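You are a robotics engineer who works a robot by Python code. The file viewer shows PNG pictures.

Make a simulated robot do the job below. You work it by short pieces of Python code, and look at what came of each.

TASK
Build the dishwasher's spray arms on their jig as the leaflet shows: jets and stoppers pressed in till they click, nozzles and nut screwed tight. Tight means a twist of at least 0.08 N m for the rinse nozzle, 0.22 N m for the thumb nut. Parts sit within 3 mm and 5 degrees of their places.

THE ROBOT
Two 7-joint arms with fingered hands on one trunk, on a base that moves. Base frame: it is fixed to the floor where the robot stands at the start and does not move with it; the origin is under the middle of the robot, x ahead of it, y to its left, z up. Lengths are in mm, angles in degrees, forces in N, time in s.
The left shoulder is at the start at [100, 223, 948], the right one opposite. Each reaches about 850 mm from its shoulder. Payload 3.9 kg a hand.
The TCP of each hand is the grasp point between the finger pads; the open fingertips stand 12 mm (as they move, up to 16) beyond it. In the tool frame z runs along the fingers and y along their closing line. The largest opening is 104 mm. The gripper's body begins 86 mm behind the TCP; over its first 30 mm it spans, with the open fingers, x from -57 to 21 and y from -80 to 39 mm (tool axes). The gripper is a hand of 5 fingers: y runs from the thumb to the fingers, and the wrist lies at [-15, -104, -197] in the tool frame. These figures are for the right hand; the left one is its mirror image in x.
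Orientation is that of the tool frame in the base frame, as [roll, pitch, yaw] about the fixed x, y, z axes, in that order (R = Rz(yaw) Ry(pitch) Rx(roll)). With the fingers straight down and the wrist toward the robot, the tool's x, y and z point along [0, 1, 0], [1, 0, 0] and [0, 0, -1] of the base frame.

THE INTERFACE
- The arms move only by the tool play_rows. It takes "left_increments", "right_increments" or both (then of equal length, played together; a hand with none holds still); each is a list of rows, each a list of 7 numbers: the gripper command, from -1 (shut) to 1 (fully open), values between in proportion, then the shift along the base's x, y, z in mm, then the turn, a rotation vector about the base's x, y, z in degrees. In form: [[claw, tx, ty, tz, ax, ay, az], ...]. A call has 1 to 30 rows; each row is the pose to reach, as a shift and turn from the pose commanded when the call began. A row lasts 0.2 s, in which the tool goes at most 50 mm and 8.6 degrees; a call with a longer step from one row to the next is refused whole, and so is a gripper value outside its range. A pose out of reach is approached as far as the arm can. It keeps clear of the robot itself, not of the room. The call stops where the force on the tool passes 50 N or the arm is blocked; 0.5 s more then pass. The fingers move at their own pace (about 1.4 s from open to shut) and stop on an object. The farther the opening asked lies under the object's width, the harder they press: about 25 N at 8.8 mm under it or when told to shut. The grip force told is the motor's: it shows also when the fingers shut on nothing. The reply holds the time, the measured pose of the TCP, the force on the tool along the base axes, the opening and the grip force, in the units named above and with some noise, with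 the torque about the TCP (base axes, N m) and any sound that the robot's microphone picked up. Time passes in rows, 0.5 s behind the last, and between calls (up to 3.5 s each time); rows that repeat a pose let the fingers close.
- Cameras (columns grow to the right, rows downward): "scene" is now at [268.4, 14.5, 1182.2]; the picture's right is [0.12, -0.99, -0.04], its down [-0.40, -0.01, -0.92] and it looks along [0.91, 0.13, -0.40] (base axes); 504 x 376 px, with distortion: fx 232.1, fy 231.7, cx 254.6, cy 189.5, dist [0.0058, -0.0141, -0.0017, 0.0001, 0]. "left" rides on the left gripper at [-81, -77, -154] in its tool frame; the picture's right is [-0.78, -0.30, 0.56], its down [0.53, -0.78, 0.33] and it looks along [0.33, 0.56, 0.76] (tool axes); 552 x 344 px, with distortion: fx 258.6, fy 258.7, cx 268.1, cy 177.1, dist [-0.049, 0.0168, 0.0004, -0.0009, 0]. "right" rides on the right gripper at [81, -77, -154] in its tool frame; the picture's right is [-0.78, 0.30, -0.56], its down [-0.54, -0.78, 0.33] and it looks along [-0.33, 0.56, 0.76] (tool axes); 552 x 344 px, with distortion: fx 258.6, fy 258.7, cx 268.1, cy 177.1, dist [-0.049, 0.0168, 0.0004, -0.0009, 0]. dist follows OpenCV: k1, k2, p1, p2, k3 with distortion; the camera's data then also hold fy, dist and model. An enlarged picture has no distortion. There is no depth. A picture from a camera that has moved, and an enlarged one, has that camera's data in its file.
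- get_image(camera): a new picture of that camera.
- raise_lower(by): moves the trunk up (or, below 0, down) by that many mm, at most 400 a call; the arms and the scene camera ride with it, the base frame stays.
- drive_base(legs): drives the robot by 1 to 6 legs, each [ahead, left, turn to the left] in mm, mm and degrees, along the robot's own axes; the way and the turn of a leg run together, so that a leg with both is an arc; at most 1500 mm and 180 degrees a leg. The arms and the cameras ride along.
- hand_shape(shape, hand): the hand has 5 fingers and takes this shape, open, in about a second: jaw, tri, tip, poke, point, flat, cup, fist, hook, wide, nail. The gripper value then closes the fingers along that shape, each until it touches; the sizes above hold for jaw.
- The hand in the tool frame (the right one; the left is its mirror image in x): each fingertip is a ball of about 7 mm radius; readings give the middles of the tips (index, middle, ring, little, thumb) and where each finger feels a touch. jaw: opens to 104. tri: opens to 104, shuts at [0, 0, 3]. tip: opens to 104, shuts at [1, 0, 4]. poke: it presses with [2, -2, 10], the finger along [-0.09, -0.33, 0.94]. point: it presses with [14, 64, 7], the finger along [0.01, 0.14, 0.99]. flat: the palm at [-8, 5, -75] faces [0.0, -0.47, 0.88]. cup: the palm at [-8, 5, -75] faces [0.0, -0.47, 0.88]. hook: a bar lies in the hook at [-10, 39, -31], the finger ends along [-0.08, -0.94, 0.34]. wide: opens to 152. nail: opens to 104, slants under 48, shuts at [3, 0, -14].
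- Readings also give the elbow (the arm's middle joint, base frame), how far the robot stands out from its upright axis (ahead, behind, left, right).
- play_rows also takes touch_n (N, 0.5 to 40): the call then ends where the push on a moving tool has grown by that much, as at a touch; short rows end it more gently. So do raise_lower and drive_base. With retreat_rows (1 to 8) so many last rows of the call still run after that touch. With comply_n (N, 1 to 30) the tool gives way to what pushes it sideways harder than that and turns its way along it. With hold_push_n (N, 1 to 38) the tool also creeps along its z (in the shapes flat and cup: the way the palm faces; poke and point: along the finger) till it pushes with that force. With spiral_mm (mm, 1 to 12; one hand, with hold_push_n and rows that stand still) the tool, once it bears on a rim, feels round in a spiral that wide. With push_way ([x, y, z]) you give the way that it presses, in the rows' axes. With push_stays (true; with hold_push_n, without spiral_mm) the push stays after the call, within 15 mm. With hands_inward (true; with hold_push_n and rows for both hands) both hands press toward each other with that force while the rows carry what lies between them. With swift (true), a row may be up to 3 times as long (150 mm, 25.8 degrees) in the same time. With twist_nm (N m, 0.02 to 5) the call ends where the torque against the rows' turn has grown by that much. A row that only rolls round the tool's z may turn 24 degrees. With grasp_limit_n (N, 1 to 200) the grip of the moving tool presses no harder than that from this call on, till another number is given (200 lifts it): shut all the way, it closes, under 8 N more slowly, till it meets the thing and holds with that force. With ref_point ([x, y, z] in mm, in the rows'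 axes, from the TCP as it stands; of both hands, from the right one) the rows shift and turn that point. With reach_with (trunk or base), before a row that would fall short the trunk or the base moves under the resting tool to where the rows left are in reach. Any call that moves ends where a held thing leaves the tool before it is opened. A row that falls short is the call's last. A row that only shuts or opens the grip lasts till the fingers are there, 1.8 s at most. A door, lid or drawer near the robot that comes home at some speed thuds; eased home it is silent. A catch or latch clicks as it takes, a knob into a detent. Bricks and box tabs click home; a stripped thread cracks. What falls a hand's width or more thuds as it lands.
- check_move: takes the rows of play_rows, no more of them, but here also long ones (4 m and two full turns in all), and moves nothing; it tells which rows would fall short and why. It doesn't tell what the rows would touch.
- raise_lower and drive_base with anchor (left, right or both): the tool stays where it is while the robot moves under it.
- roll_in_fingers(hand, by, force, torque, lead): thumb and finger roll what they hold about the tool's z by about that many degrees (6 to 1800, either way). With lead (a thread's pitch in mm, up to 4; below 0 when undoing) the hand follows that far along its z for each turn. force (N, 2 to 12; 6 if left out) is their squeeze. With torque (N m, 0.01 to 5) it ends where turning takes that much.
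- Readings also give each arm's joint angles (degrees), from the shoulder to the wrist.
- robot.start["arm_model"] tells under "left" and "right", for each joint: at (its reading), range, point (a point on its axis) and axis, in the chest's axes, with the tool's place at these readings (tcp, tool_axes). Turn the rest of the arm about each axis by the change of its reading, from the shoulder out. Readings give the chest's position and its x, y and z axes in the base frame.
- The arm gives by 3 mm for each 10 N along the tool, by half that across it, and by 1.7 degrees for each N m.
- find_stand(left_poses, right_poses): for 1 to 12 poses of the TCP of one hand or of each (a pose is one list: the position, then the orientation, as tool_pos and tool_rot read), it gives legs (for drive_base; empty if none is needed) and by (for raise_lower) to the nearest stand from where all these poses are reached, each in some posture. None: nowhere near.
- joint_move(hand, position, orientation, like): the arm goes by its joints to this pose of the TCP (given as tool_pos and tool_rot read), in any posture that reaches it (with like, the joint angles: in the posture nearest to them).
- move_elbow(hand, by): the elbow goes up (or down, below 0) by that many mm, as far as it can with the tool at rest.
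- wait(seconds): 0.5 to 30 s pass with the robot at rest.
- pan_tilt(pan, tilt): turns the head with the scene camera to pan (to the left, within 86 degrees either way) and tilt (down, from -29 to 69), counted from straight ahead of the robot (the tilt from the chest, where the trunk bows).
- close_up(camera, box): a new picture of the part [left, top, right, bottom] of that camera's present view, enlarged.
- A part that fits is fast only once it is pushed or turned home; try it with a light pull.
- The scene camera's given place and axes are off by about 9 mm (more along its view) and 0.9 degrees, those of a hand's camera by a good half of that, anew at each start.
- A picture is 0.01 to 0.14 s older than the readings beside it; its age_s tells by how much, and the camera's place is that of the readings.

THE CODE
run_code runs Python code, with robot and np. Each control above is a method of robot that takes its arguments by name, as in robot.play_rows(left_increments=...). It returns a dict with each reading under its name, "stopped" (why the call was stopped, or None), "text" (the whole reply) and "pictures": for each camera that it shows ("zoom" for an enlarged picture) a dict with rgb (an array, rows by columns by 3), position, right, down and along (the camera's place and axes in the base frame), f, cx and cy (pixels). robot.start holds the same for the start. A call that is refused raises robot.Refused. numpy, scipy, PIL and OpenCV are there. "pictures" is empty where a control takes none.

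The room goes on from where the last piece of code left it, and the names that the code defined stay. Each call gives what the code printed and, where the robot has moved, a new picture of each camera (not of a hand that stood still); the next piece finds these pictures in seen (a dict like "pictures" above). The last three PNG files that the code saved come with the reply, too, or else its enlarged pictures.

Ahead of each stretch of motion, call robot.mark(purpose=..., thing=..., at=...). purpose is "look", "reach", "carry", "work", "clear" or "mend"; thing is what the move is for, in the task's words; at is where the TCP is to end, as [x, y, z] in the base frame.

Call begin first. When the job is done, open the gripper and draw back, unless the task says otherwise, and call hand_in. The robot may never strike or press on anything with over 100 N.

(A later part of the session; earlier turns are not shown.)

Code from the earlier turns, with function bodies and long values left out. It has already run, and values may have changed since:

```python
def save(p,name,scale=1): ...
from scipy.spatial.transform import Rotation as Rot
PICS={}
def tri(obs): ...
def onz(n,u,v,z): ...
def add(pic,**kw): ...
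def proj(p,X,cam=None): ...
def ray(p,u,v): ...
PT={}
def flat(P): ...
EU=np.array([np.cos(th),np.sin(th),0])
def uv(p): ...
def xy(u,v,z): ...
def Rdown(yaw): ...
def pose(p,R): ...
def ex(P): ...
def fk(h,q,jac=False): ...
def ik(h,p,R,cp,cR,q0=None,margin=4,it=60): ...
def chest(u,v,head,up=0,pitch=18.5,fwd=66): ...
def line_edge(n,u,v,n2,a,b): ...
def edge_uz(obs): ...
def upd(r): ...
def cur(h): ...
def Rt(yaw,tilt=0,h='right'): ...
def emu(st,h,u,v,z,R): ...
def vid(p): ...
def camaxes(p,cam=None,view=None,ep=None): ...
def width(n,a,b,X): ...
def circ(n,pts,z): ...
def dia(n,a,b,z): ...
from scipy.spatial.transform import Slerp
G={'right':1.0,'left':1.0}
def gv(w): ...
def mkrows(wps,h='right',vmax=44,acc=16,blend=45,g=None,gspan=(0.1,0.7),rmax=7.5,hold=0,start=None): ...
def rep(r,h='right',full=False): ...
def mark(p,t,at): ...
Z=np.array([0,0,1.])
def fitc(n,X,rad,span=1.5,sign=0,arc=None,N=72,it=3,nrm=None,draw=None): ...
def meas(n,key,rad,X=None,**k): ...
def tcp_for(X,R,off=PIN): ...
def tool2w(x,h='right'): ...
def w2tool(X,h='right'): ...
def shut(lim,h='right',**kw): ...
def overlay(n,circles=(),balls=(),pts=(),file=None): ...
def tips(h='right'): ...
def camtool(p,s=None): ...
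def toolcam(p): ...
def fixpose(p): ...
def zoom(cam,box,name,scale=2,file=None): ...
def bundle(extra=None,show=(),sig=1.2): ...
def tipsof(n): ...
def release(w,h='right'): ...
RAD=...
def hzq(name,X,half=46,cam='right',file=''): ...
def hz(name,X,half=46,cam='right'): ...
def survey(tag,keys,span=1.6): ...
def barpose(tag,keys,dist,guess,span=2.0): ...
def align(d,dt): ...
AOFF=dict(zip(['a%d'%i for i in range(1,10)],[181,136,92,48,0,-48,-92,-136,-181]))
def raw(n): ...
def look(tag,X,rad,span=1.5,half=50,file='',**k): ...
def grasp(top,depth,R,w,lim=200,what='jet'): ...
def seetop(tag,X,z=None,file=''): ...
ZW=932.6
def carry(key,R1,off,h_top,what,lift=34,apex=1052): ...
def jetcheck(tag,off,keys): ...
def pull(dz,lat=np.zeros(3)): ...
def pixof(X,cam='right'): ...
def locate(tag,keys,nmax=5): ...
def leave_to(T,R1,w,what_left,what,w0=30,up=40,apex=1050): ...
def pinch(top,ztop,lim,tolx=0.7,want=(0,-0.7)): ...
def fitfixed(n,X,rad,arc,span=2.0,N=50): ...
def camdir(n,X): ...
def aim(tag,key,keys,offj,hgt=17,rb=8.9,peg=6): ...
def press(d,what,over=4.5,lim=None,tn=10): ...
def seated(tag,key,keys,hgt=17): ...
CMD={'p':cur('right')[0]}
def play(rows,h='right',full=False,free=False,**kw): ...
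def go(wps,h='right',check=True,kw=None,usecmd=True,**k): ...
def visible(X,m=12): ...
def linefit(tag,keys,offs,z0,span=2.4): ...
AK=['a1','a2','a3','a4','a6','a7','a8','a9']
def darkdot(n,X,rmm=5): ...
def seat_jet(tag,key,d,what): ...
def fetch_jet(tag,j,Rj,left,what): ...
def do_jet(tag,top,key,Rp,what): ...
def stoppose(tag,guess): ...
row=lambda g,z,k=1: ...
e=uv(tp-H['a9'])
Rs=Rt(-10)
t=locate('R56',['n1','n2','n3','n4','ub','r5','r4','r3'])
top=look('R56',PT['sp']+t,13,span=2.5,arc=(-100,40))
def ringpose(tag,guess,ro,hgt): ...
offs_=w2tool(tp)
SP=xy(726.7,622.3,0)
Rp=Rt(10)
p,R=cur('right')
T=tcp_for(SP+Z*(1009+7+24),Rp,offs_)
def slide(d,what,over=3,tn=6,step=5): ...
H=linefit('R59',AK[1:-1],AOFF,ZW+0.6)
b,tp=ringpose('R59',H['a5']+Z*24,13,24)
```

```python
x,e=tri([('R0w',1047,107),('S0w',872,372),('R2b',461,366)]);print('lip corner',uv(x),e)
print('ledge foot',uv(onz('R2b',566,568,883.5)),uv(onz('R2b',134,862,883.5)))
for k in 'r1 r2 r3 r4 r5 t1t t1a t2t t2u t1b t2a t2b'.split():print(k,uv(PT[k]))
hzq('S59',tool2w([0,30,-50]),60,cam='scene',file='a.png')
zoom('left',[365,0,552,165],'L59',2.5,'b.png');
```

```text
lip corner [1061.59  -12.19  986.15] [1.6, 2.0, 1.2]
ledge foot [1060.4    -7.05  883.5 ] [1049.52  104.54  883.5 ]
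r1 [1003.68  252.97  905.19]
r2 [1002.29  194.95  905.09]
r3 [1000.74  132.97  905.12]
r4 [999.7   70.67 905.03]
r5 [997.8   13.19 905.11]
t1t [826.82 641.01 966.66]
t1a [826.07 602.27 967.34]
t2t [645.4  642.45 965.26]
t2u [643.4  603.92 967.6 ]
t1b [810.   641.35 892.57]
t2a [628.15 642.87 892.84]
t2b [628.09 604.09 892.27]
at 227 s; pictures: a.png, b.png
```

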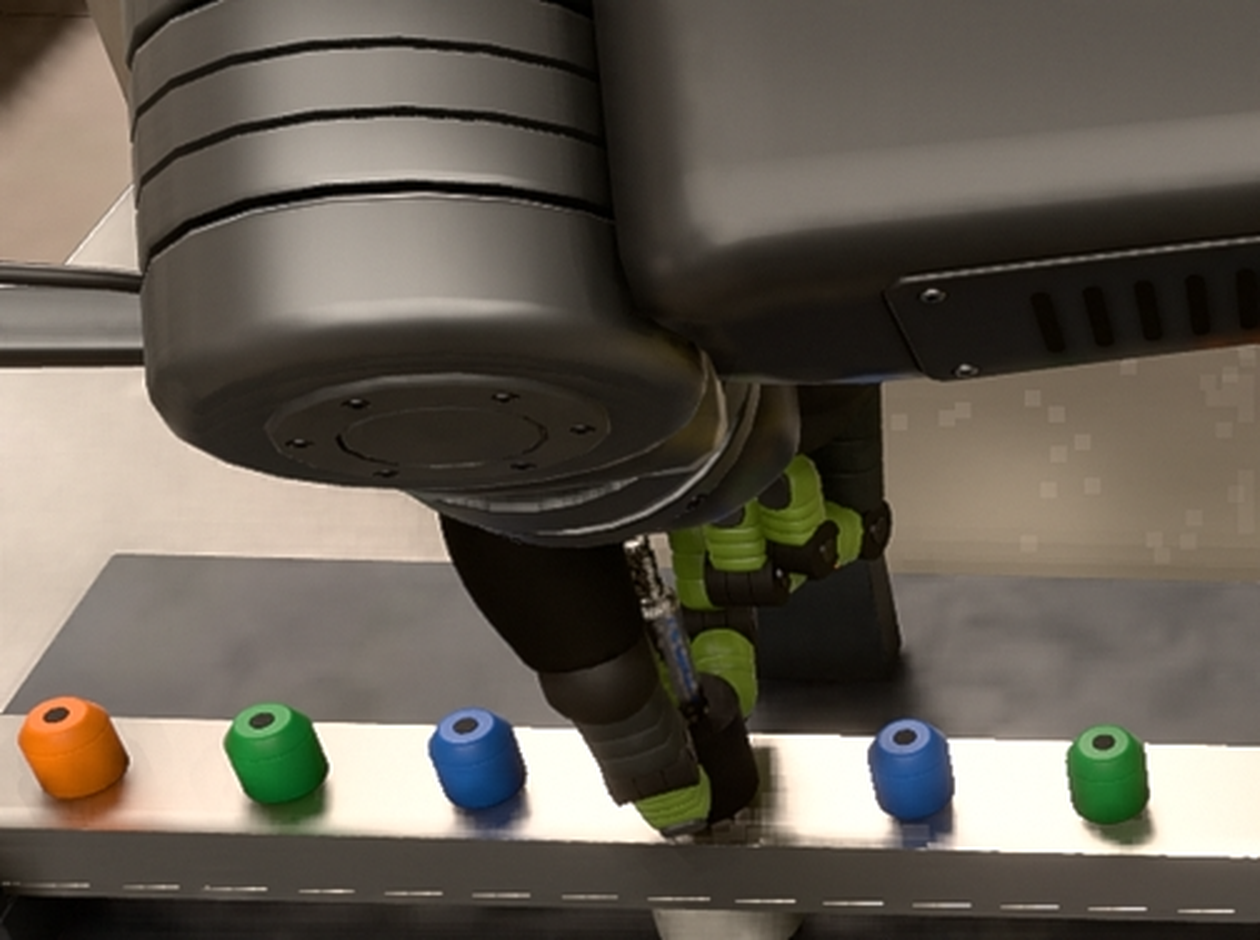

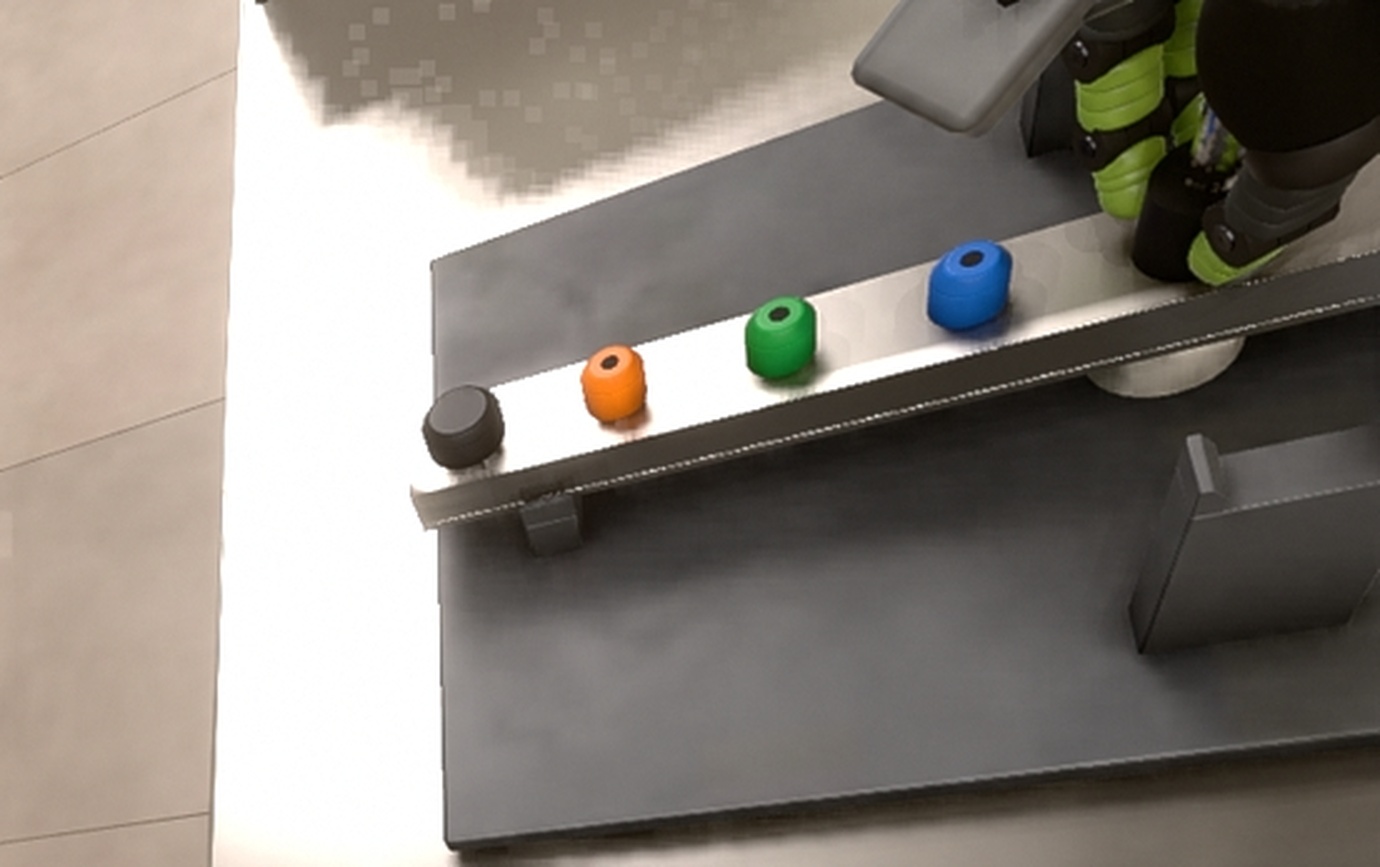

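```python
p,R=cur('right')
def ontoolx(n,u,v,x0,s=None):
    s=PICS[n]['state'];R=Rot.from_euler('xyz',s['right_tool_rot'],degrees=True);o,d=ray(n,u,v);o=R.inv().apply(o-np.array(s['right_tool_pos']));d=R.inv().apply(d);return o+d*(x0-o[0])/d[0]
for q in [(1085,52),(1093,150)]:print('L',ontoolx('L59',*q,17))
zoom('right',[230,110,400,260],'R59k',2.5,'a.png')
print('lip',edge_uz([('R2b',230,467),('S0w',700,369),('S12a',900,3)]), edge_uz([('R2b',230,467),('S0w',700,369)]))
print('foot',edge_uz([('R2b',330,722),('S12a',700,145),('S0w',520,416)]))
```

```text
L [ 17.    28.95 -34.07]
L [ 17.    16.62 -12.87]
lip [1066.26  982.3 ] [1066.65  981.08]
foot [1051.89  892.21]
at 227 s; pictures: a.png
```

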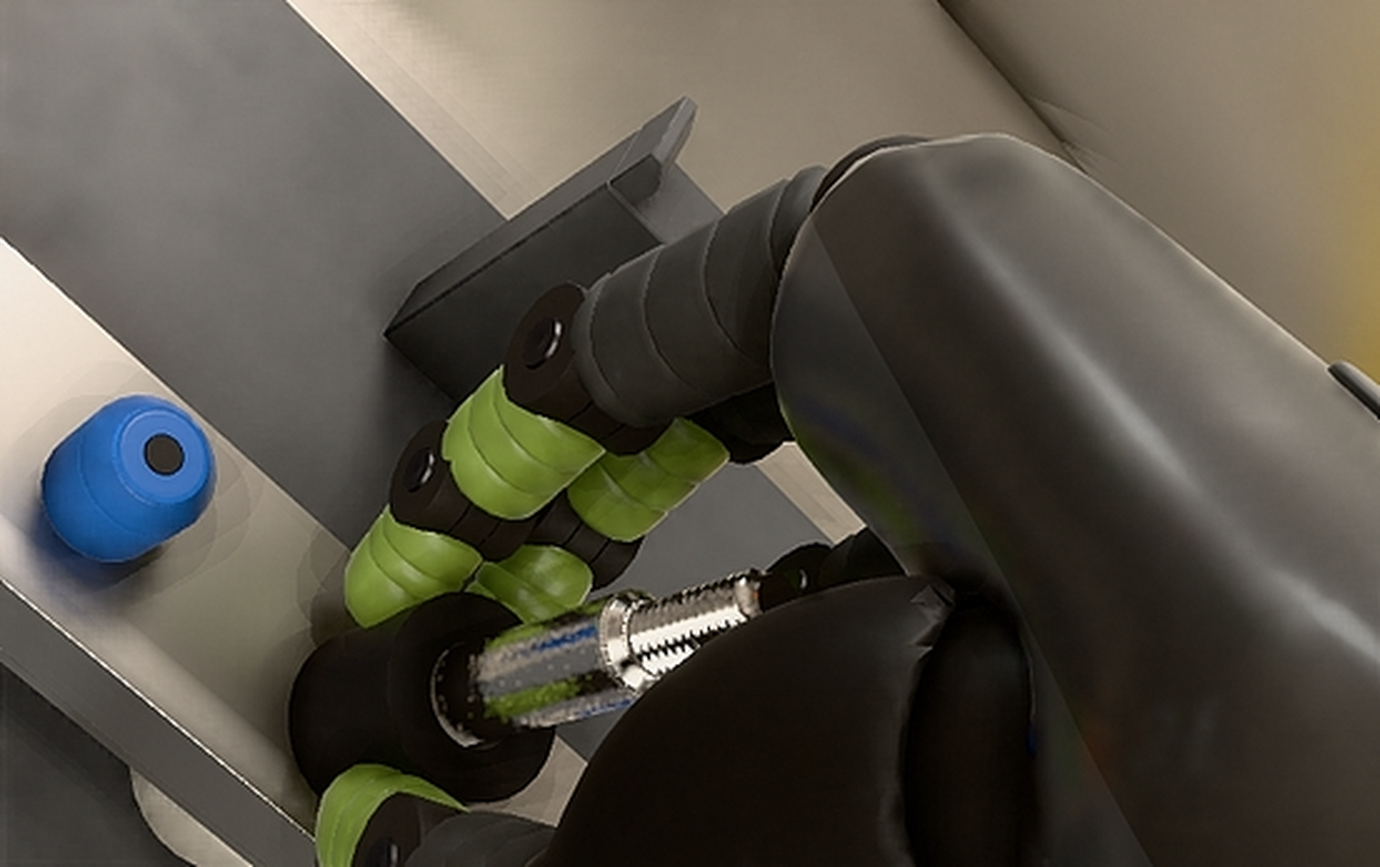

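```python
rd=PT['r1']-PT['r5'];rd[2]=0;rd/=np.linalg.norm(rd);ryaw=np.degrees(np.arctan2(uv(rd)[1],uv(rd)[0]))-90;print(ryaw)
Rr=Rt(ryaw);T=tcp_for(PT['r3'],Rr,[0,0,-1.5])
p,R=cur('right');mark('clear','spacer',p+Z*80);release(36);mark('reach','rinse arm',T)
r=go([(p*[1,1,0]+Z*1048,R,28),(xy(800,450,1045),Rt(6),100),(T-EU*14+Z*66,Rr,40),(T+Z*20,Rr,10),(T,Rr)],hold=2,acc=11)
ROFF={'r1':120,'r2':62,'r3':0,'r4':-62,'r5':-120}
H=linefit('R60',['r1','r2'],ROFF,905.1);X=look('R60',H['r3'],6.75,file=None);print(w2tool(X))
```

```text
-1.4050611348448427
  meas-cmd [0.08 1.4  1.85]
t=229.0 uvz [726.23 626.08 950.9 ] rot [180.0, 0.3, 88.3] F [0.6, 0.3, -0.4] T [0.0, -0.01, 0.01] gap 36.3 gf 0.0 stop: None {'left_mean force': [-0.26, -0.07, 0.02], 'right_mean force': [-0.12, -0.02, 0.54], "right joints allow a turn about the tool's z of": [110.0, -170.0]}
  meas-cmd [ 0.9  -1.42  0.68]
t=234.3 uvz [1001.63  131.55  904.3 ] rot [179.8, -0.1, 76.6] F [-0.1, 0.2, -0.9] T [-0.01, 0.01, 0.0] gap 36.5 gf 0.1 stop: None {'left_mean force': [-0.05, -0.07, 0.0], 'right_mean force': [-0.41, 0.03, -0.12], "right joints allow a turn about the tool's z of": [70.0, -40.0]}
  tips [9.2, 25.4, 3.1] [-1.2, -26.3, 2.6] q [95.8, 69.0, -94.2, 55.5, 79.4, -51.9, 21.6] elbow [ 599.08   62.48 1115.6 ] chest [278.4, 384.9, 1118.4]
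  line shift [ 0.62 -1.38  1.46] turn 0.07 n 2 res 0.4
  R60 [1001.46  131.56  906.56] d [ 0.1  -0.07] dia 13.66 res 0.05
[ 0.01 -0.17 -2.26]
at 234 s; pictures: scene, right, R60.png
```

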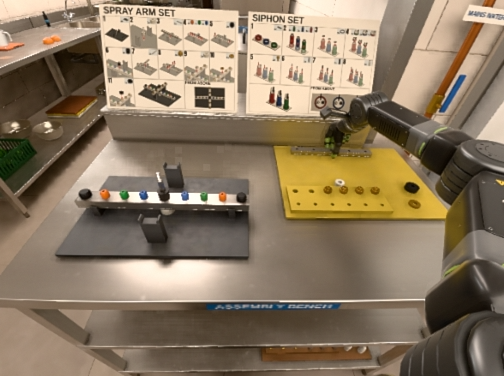

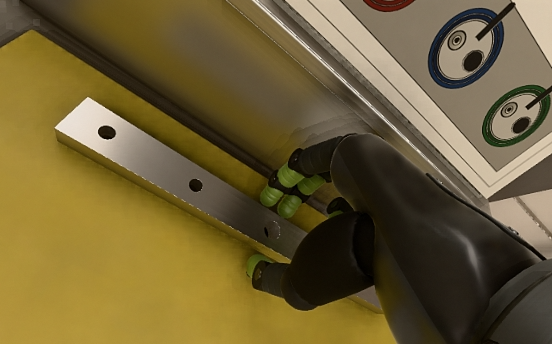

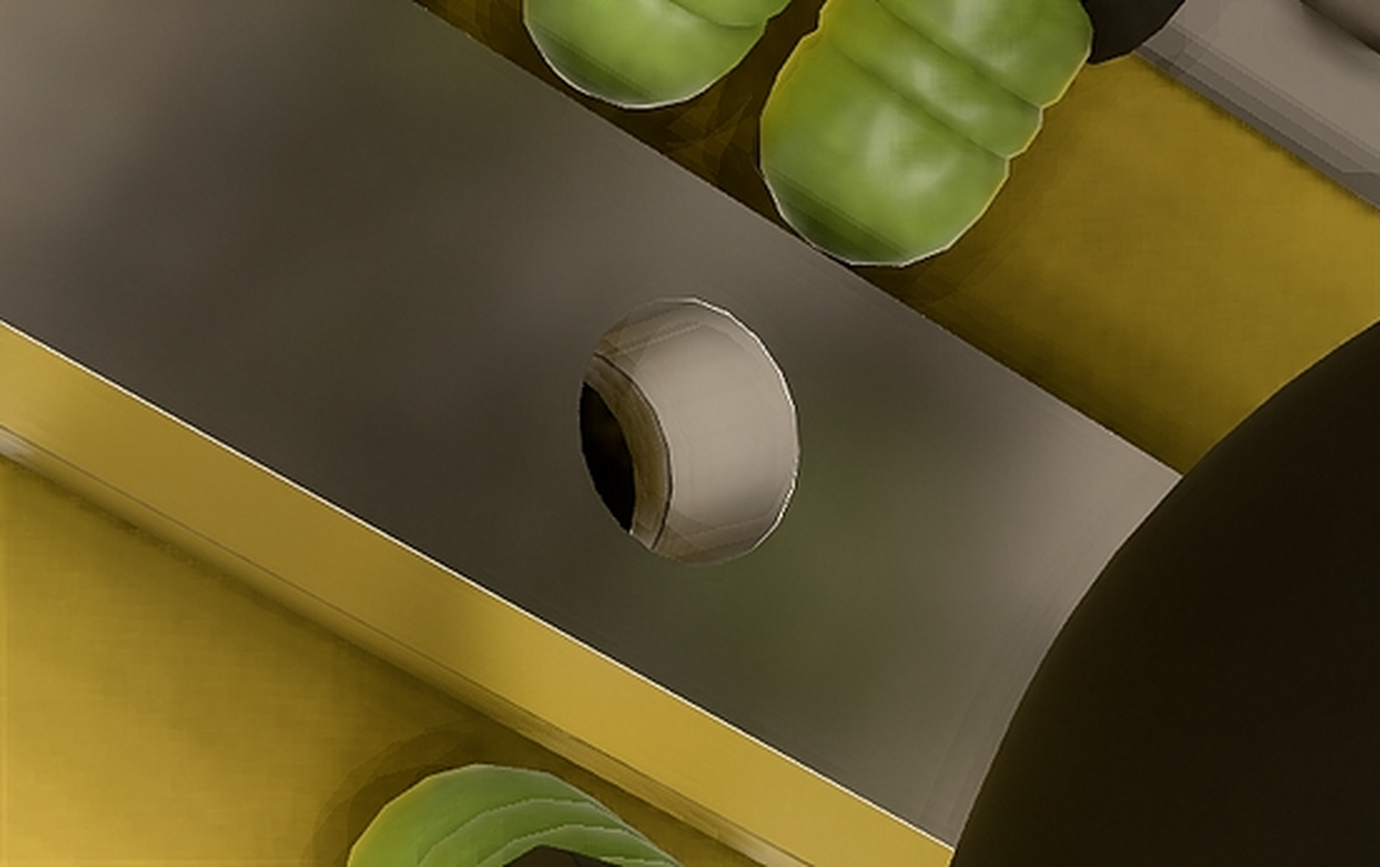

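```python
r=play([[-1,0,0,0,0,0,0]]*2,full=True,grasp_limit_n=22)
zr=H['r3'][2];RK=['r1','r2','r3'];RT={}
for k in RK:RT[k]=w2tool(look('R61'+k,H[k],RAD[k],span=2.5))
DR={k:np.linalg.norm(RT[k]-RT['r3']) for k in RK};print(DR,RT)
p,R=cur('right');d=R.apply(RT['r1']-RT['r3']);d/=np.linalg.norm(d)
JU=Rot.from_euler('z',-0.5,degrees=True).apply(EU)
ang=np.degrees(np.arctan2(np.cross(d,-JU)[2],d@-JU));R_rp=Rot.from_euler('z',ang,degrees=True)*R;print(ang)
SP=xy(726.4,622.2,0);T=tcp_for(SP+Z*(1009+10+16),R_rp,RT['r3']);mark('carry','rinse arm',T-Z*62)
sl=Slerp([0,1],Rot.concatenate([R,R_rp]))
r=go([(p+Z*60-EU*12,R,40),(xy(865,300,1035),sl(0.22),100),(T+Z*6,R_rp,20),(T,R_rp)],hold=2,vmax=38,acc=11)
zoom('right',[0,40,400,300],'R62a',2.5,'a.png');hzq('S62',tool2w(RT['r3']),90,cam='scene',file='b.png');
```

```text
meas-cmd [ 0.77  0.69 -0.76]
t=235.7 uvz [1001.96  132.95  903.2 ] rot [179.8, -0.1, 76.7] F [-0.9, 1.2, -0.3] T [0.01, -0.04, 0.01] gap 21.7 gf 22.2 stop: None {'left_mean force': [0.19, 0.09, -0.06], 'right_mean force': [0.01, 0.09, -0.04], 'right_touch': [[8.3, 13.5, 4.8], [-9.2, 14.2, 3.0], None, None, [0.0, -13.3, 2.8]], "right joints allow a turn about the tool's z of": [70.0, -40.0]}
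  tips [8.6, 17.3, 4.1] [0.3, -17.0, 2.4] q [95.8, 68.9, -94.1, 55.4, 79.5, -51.9, 21.5] elbow [ 599.08   62.48 1115.6 ] chest [278.4, 384.9, 1118.4]
  R61r1 [1004.9   252.07  906.56] d [0.75 0.48] dia 8.83 res 0.03
  R61r2 [1003.45  194.44  906.56] d [0.65 0.83] dia 8.68 res 0.02
  R61r3 [1001.96  132.84  906.56] d [0.6  1.21] dia 13.5 res 0.06
{'r1': np.float64(119.26901566403363), 'r2': np.float64(61.615615578613344), 'r3': np.float64(0.0)} {'r1': array([119.17,  -0.37,  -3.15]), 'r2': array([61.52, -0.21, -3.25]), 'r3': array([-0.1 ,  0.01, -3.36])}
90.91484912271024
  meas-cmd [-1.74  1.59  0.76]
t=240.8 uvz [ 724.56  623.79 1032.4 ] rot [179.9, 0.0, 167.5] F [-0.1, 0.5, -1.3] T [-0.03, 0.02, 0.02] gap 20.6 gf 22.2 stop: None {'left_mean force': [0.0, 0.09, 0.0], 'right_mean force': [0.19, -0.23, -1.88], 'right_touch': [[7.9, 13.8, 2.6], [-9.0, 14.0, 4.0], None, None, [-0.3, -12.3, 2.2]], "right joints allow a turn about the tool's z of": [180.0, -80.0]}
  tips [7.9, 18.1, 3.6] [0.3, -17.0, 2.4] q [103.2, 36.2, -82.0, 84.9, 102.6, -66.7, -11.4] elbow [ 661.06  234.12 1158.3 ] chest [278.0, 387.4, 1119.7]
at 241 s; pictures: scene, right, a.png, b.png
```

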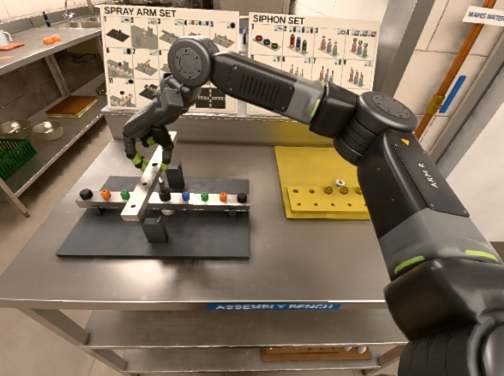

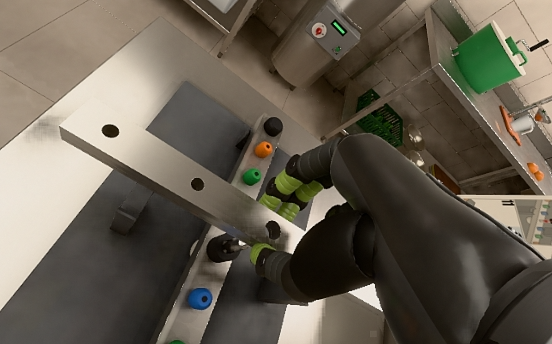

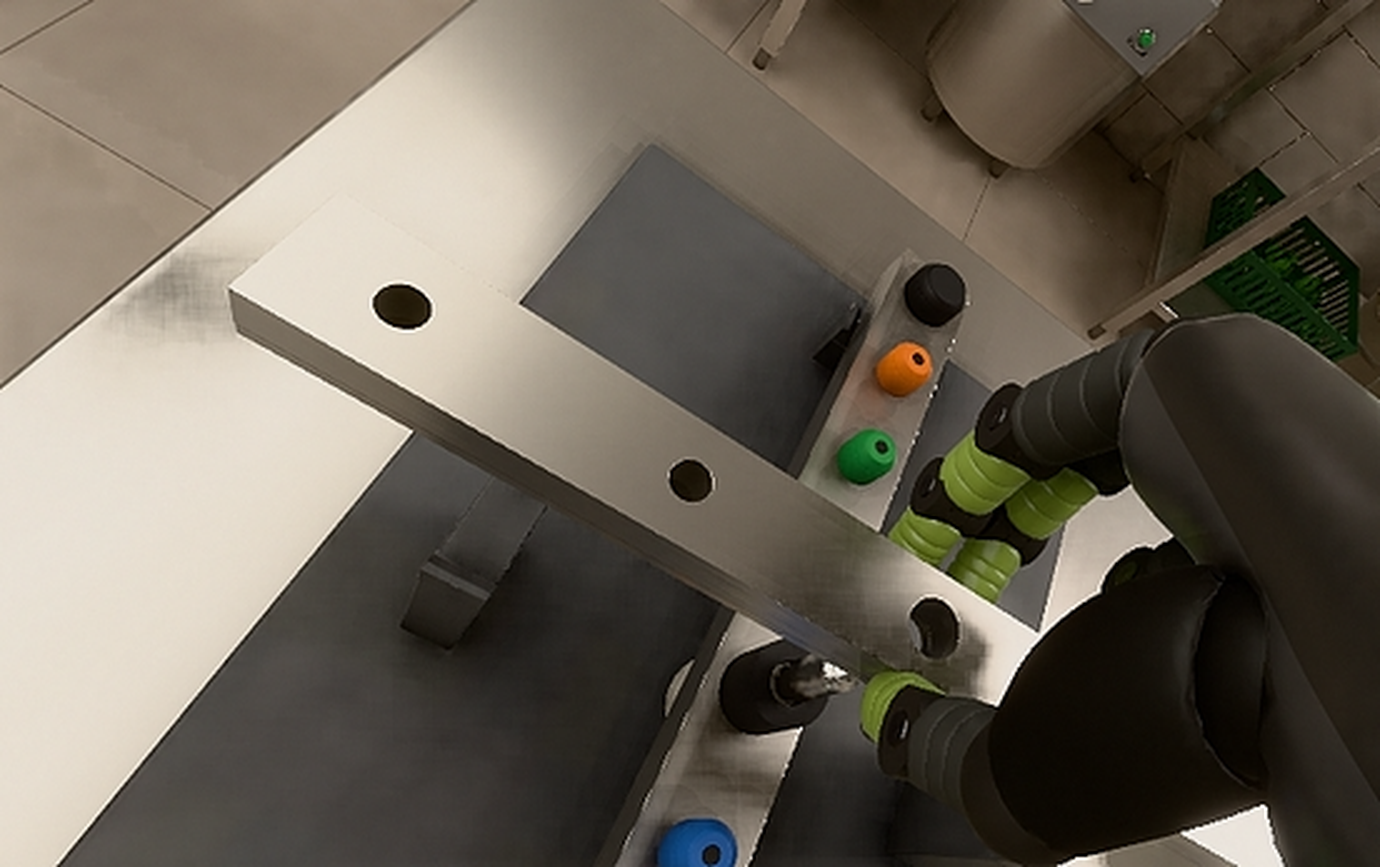

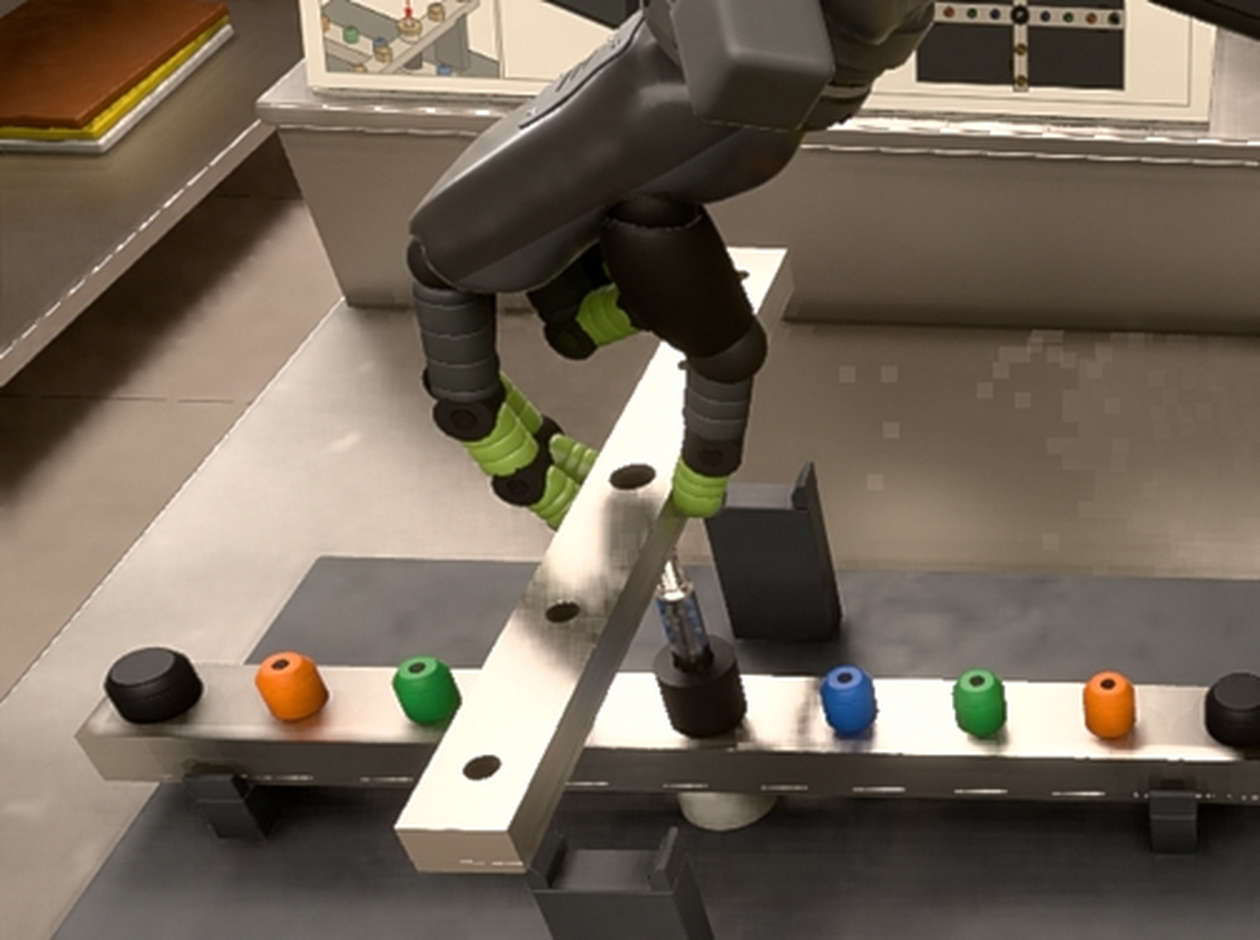

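```python
DR={'r1':120,'r2':62,'r3':0}
c,d=barpose('R62',RK,DR,{k:tool2w(RT[k]) for k in RK},span=2.5)
H=linefit('R62',['a2','a3','a6'],AOFF,ZW+0.6);print('spindle',uv(H['a5']))
print([proj('S62',x) for x in (c+d*120,c+d*62,c,H['a2']+Z*17,H['a6']+Z*17,H['a8']+Z*17)])
print('near cradle',uv(onz('R62a',401,626,891.5)),uv(onz('R62a',447,647,891.5)))
```

```text
centre [ 725.22  624.2  1034.17] heading 178.86 rise -0.08 res 0.2 [0.03, 0.02, 0.06]
  line shift [ 1.08 -0.21  0.83] turn 0.03 n 3 res 0.3
spindle [727.38 621.99 934.03]
[array([484.24, 762.37]), array([564.26, 607.97]), array([634.09, 473.25]), array([283.08, 663.02]), array([846.74, 675.23]), array([1109.68,  680.92])]
near cradle [628.58 604.07 891.5 ] [642.8  604.05 891.5 ]
at 241 s; pictures: 991_zoom.png, 994_zoom.png, 997_zoom.png
```

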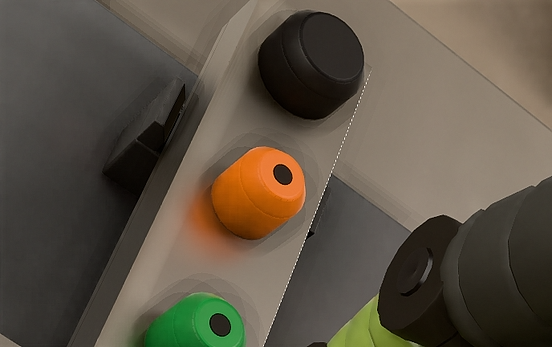

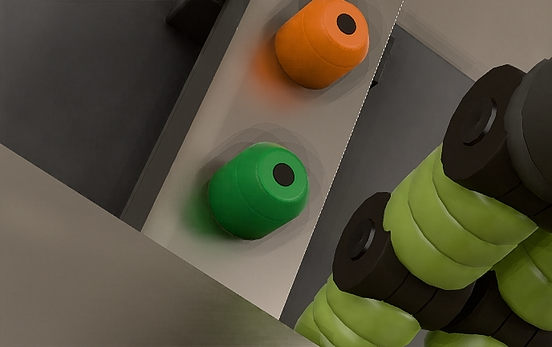

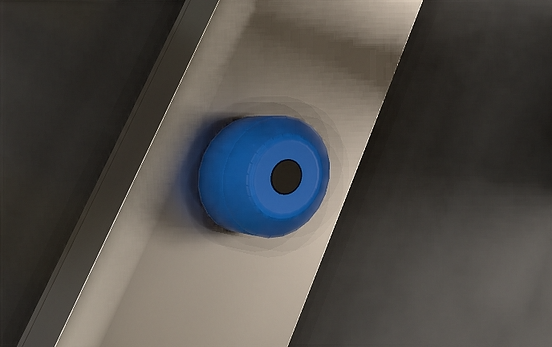

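```python
import inspect
print(c,d,H)
print(cur('right'),CMD,G)
```

```text
[ 836.73  464.16 1034.17] [-0.97  0.22 -0.  ] {'a1': array([877.1 , 638.37, 934.03]), 'a2': array([867.48, 594.41, 934.03]), 'a3': array([858.07, 551.43, 934.03]), 'a4': array([848.66, 508.45, 934.03]), 'a5': array([838.4 , 461.56, 934.03]), 'a6': array([828.13, 414.67, 934.03]), 'a7': array([818.72, 371.69, 934.03]), 'a8': array([809.31, 328.71, 934.03]), 'a9': array([799.69, 284.75, 934.03])}
(array([ 836. ,  463.9, 1032.4]), Rotation.from_matrix(array([[-0.98,  0.22,  0.  ],
                            [ 0.22,  0.98,  0.  ],
                            [-0.  ,  0.  , -1.  ]]))) {'p': array([ 836.69,  462.94, 1032.02])} {'right': -1.0, 'left': 1.0}
at 241 s; pictures: none, as the robot has not moved
```

```python
from PIL import Image
for cam in ['scene','right','left']:
    p=robot.get_image(camera=cam)['pictures'][cam]
    im=Image.fromarray(np.asarray(p['rgb'],np.uint8));im.resize((im.width*2,im.height*2),Image.LANCZOS).save(cam+'_v.png')
```

```text
at 241 s; pictures: scene_v.png, right_v.png, left_v.png
```

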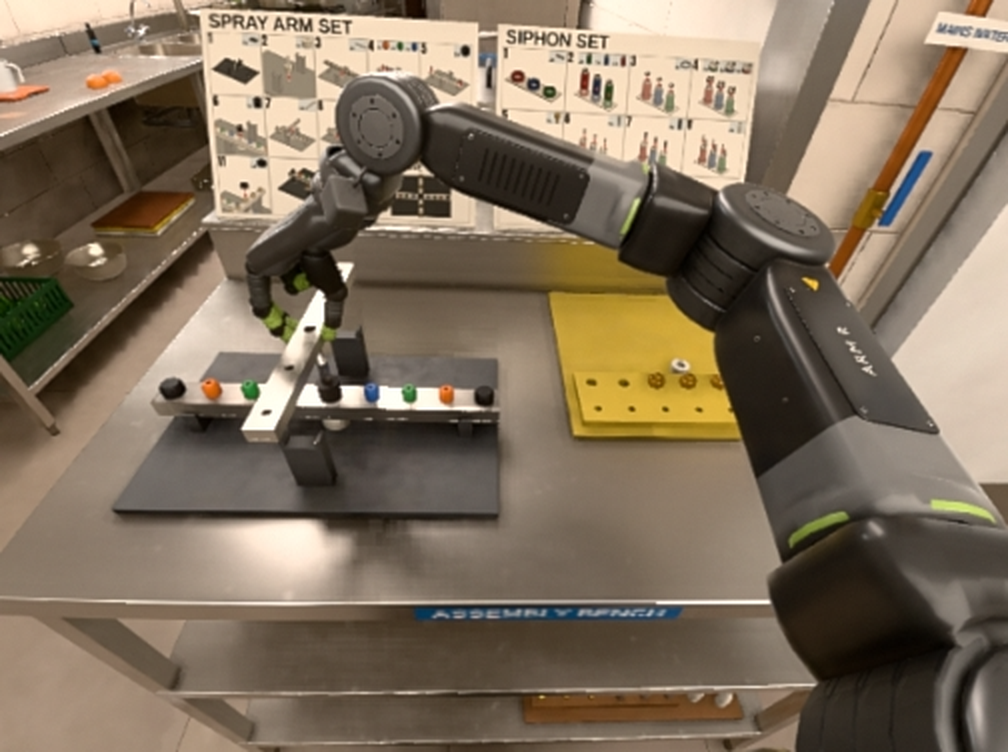

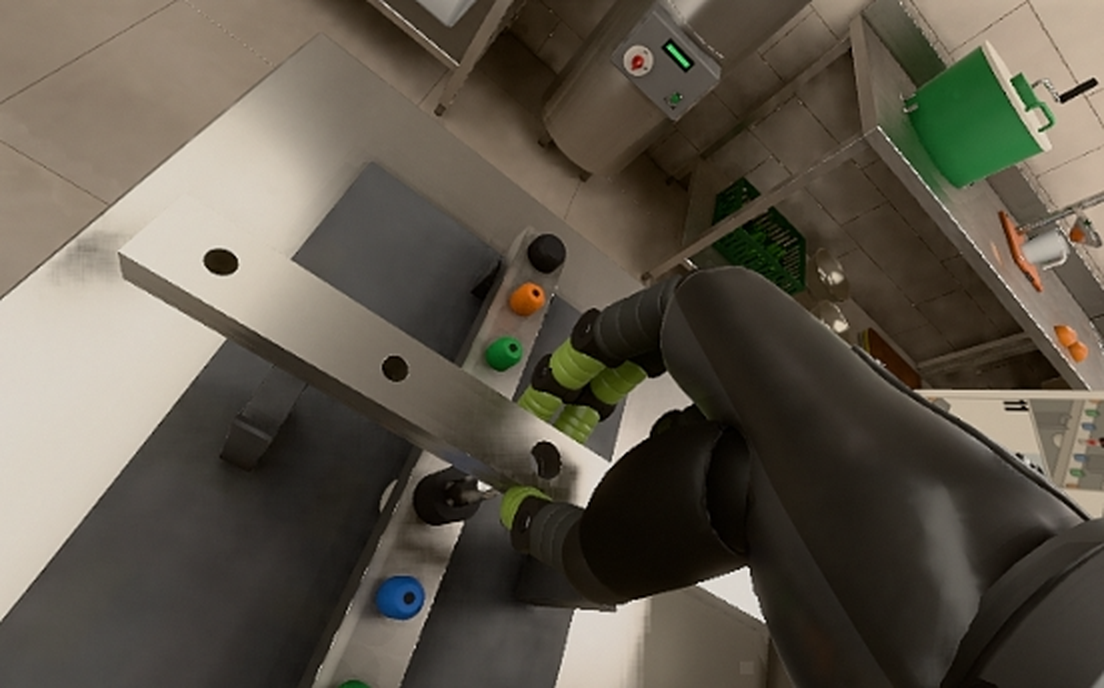

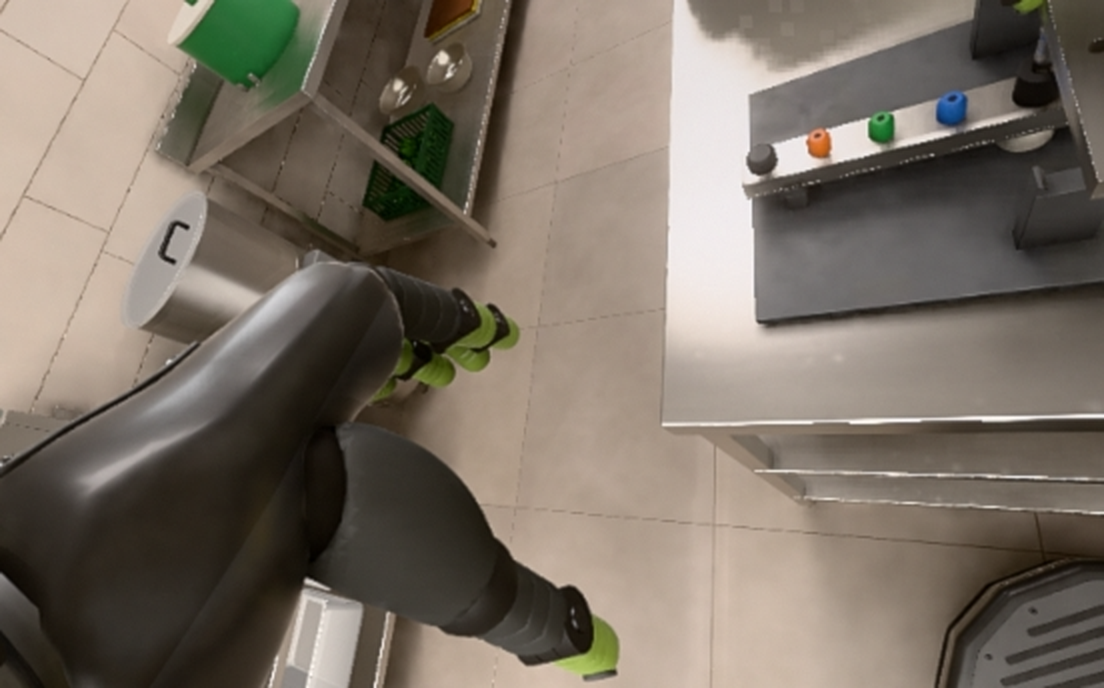

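```python
p,R=cur('right')
dd=(H['a5']-c)*[1,1,0]; D=c[2]-973.0
print(uv(dd),D)
mark('carry','rinse arm',p+dd-Z*D)
zs=[1.0,3.0]+list(np.arange(7,D-4,5))+list(np.arange(D-2,D+3.1,2.5))
rows=[[-1,*map(float,dd*(0.7 if i==0 else 1)-Z*z),0,0,0.62*(0.7 if i==0 else 1)] for i,z in enumerate(zs)]
r=play(rows,full=True,touch_n=6)
print(r['text'][:600])
```

```text
[ 2.15 -2.21 -0.  ] 61.168927865061505
  meas-cmd [0. 0. 0.]
t=244.9 uvz [728.59 621.56 971.8 ] rot [179.8, 0.1, 168.0] F [-2.6, 1.3, 1.7] T [0.09, 0.03, -0.02] gap 20.8 gf 21.6 stop: stopped in row 16 (right hand): the force on the tool changed by as much as was asked; the commanded pose now lies on the row's line, as far along as the tool got {'right_touch': [[8.3, 14.2, 3.4], [-9.5, 14.7, 3.5], None, None, [0.3, -12.2, 2.7]], "right joints allow a turn about the tool's z of": [190.0, -80.0], 'stopped in row 16 (right hand)': "the force on the tool changed by as much as was asked; the commanded pose now lies on the row's line, as far along as the tool got"}
  tips [8.0, 17.9, 3.4] [0.3, -17.0, 2.4] q [97.4, 37.8, -84.1, 87.1, 99.5, -60.8, -13.1] elbow [ 659.83  224.27 1130.2 ] chest [276.9, 387.2, 1119.2]
time: 244.9
left_tool_pos: [587.9, 739.6, 1181.4]
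left_tool_rot: [-180.0, 0.1, 107.0]
left_wrist_force: [-0.1, 0.0, 0.0]
left_ft_torque: [-0.03, -0.02, -0.02]
left_finger_gap: 103.7
left_gripper_force: 0.1
left_shape: jaw
left_fingertips: [[-5.9, 57.8, 3.4], [11.3, 58.9, 3.7], [27.1, 59.9, -1.0], [43.3, 57.0, -19.1], [0.2, -59.3, 2.6]]
left_joint angles: [143.5, 60.6, -93.3, 115.9, 98.0, -93.5, 55.5]
left_elbow: [283.9, 911.5, 1250.5]
right_tool_pos: [839.5, 460.9, 971.8]
right_tool_rot: [179.8, 0.1, 168.0]
right_wrist_force: [-2.6, 1.3, 1.7]
right_ft_torque: [0.09, 0.03, -0.02]
right_finger_g
at 245 s; pictures: scene, right
```

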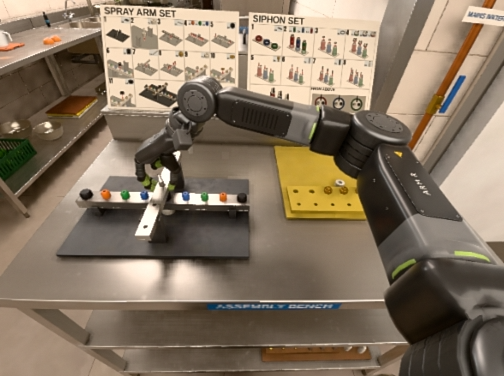

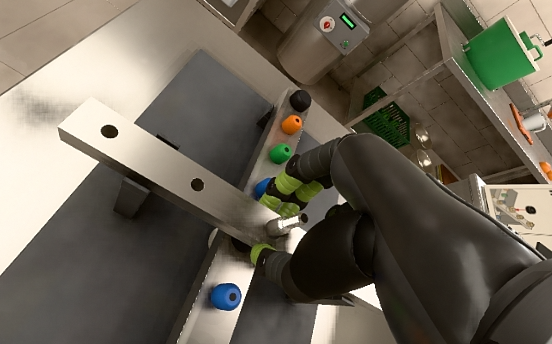

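```python
print(RK,DR,ROFF, {k:RAD.get(k) for k in ['r1','r2','r3','r4','r5']})
dj=-JU
c0=xy(727.4,622,973.3)
guess={k:c0+dj*DR[k] for k in RK}
c,d=barpose('S1',['r1','r2'],DR,guess) if False else (None,None)
for k in ['r1','r2']:
    X=look('S1'+k,guess[k],RAD[k],span=2.2)
hzq('S1c',xy(637,622,962),70,file='a.png')
p=robot.get_image(camera='scene')['pictures']['scene']
zoom('scene',[115,160,215,260],'S1s',2.5,'b.png')
zoom('left',[440,0,552,130],'S1l',2.5,'c.png')
```

```text
['r1', 'r2', 'r3'] {'r1': 120, 'r2': 62, 'r3': 0} {'r1': 120, 'r2': 62, 'r3': 0, 'r4': -62, 'r5': -120} {'r1': 4.4, 'r2': 4.4, 'r3': 6.75, 'r4': 4.4, 'r5': 4.4}
  S1r1 [609.12 622.66 973.3 ] d [ 1.71 -0.39] dia 8.89 res 0.02
  S1r2 [667.31 622.41 973.3 ] d [ 1.91 -0.13] dia 8.8 res 0.02
at 245 s; pictures: a.png, b.png, c.png
```

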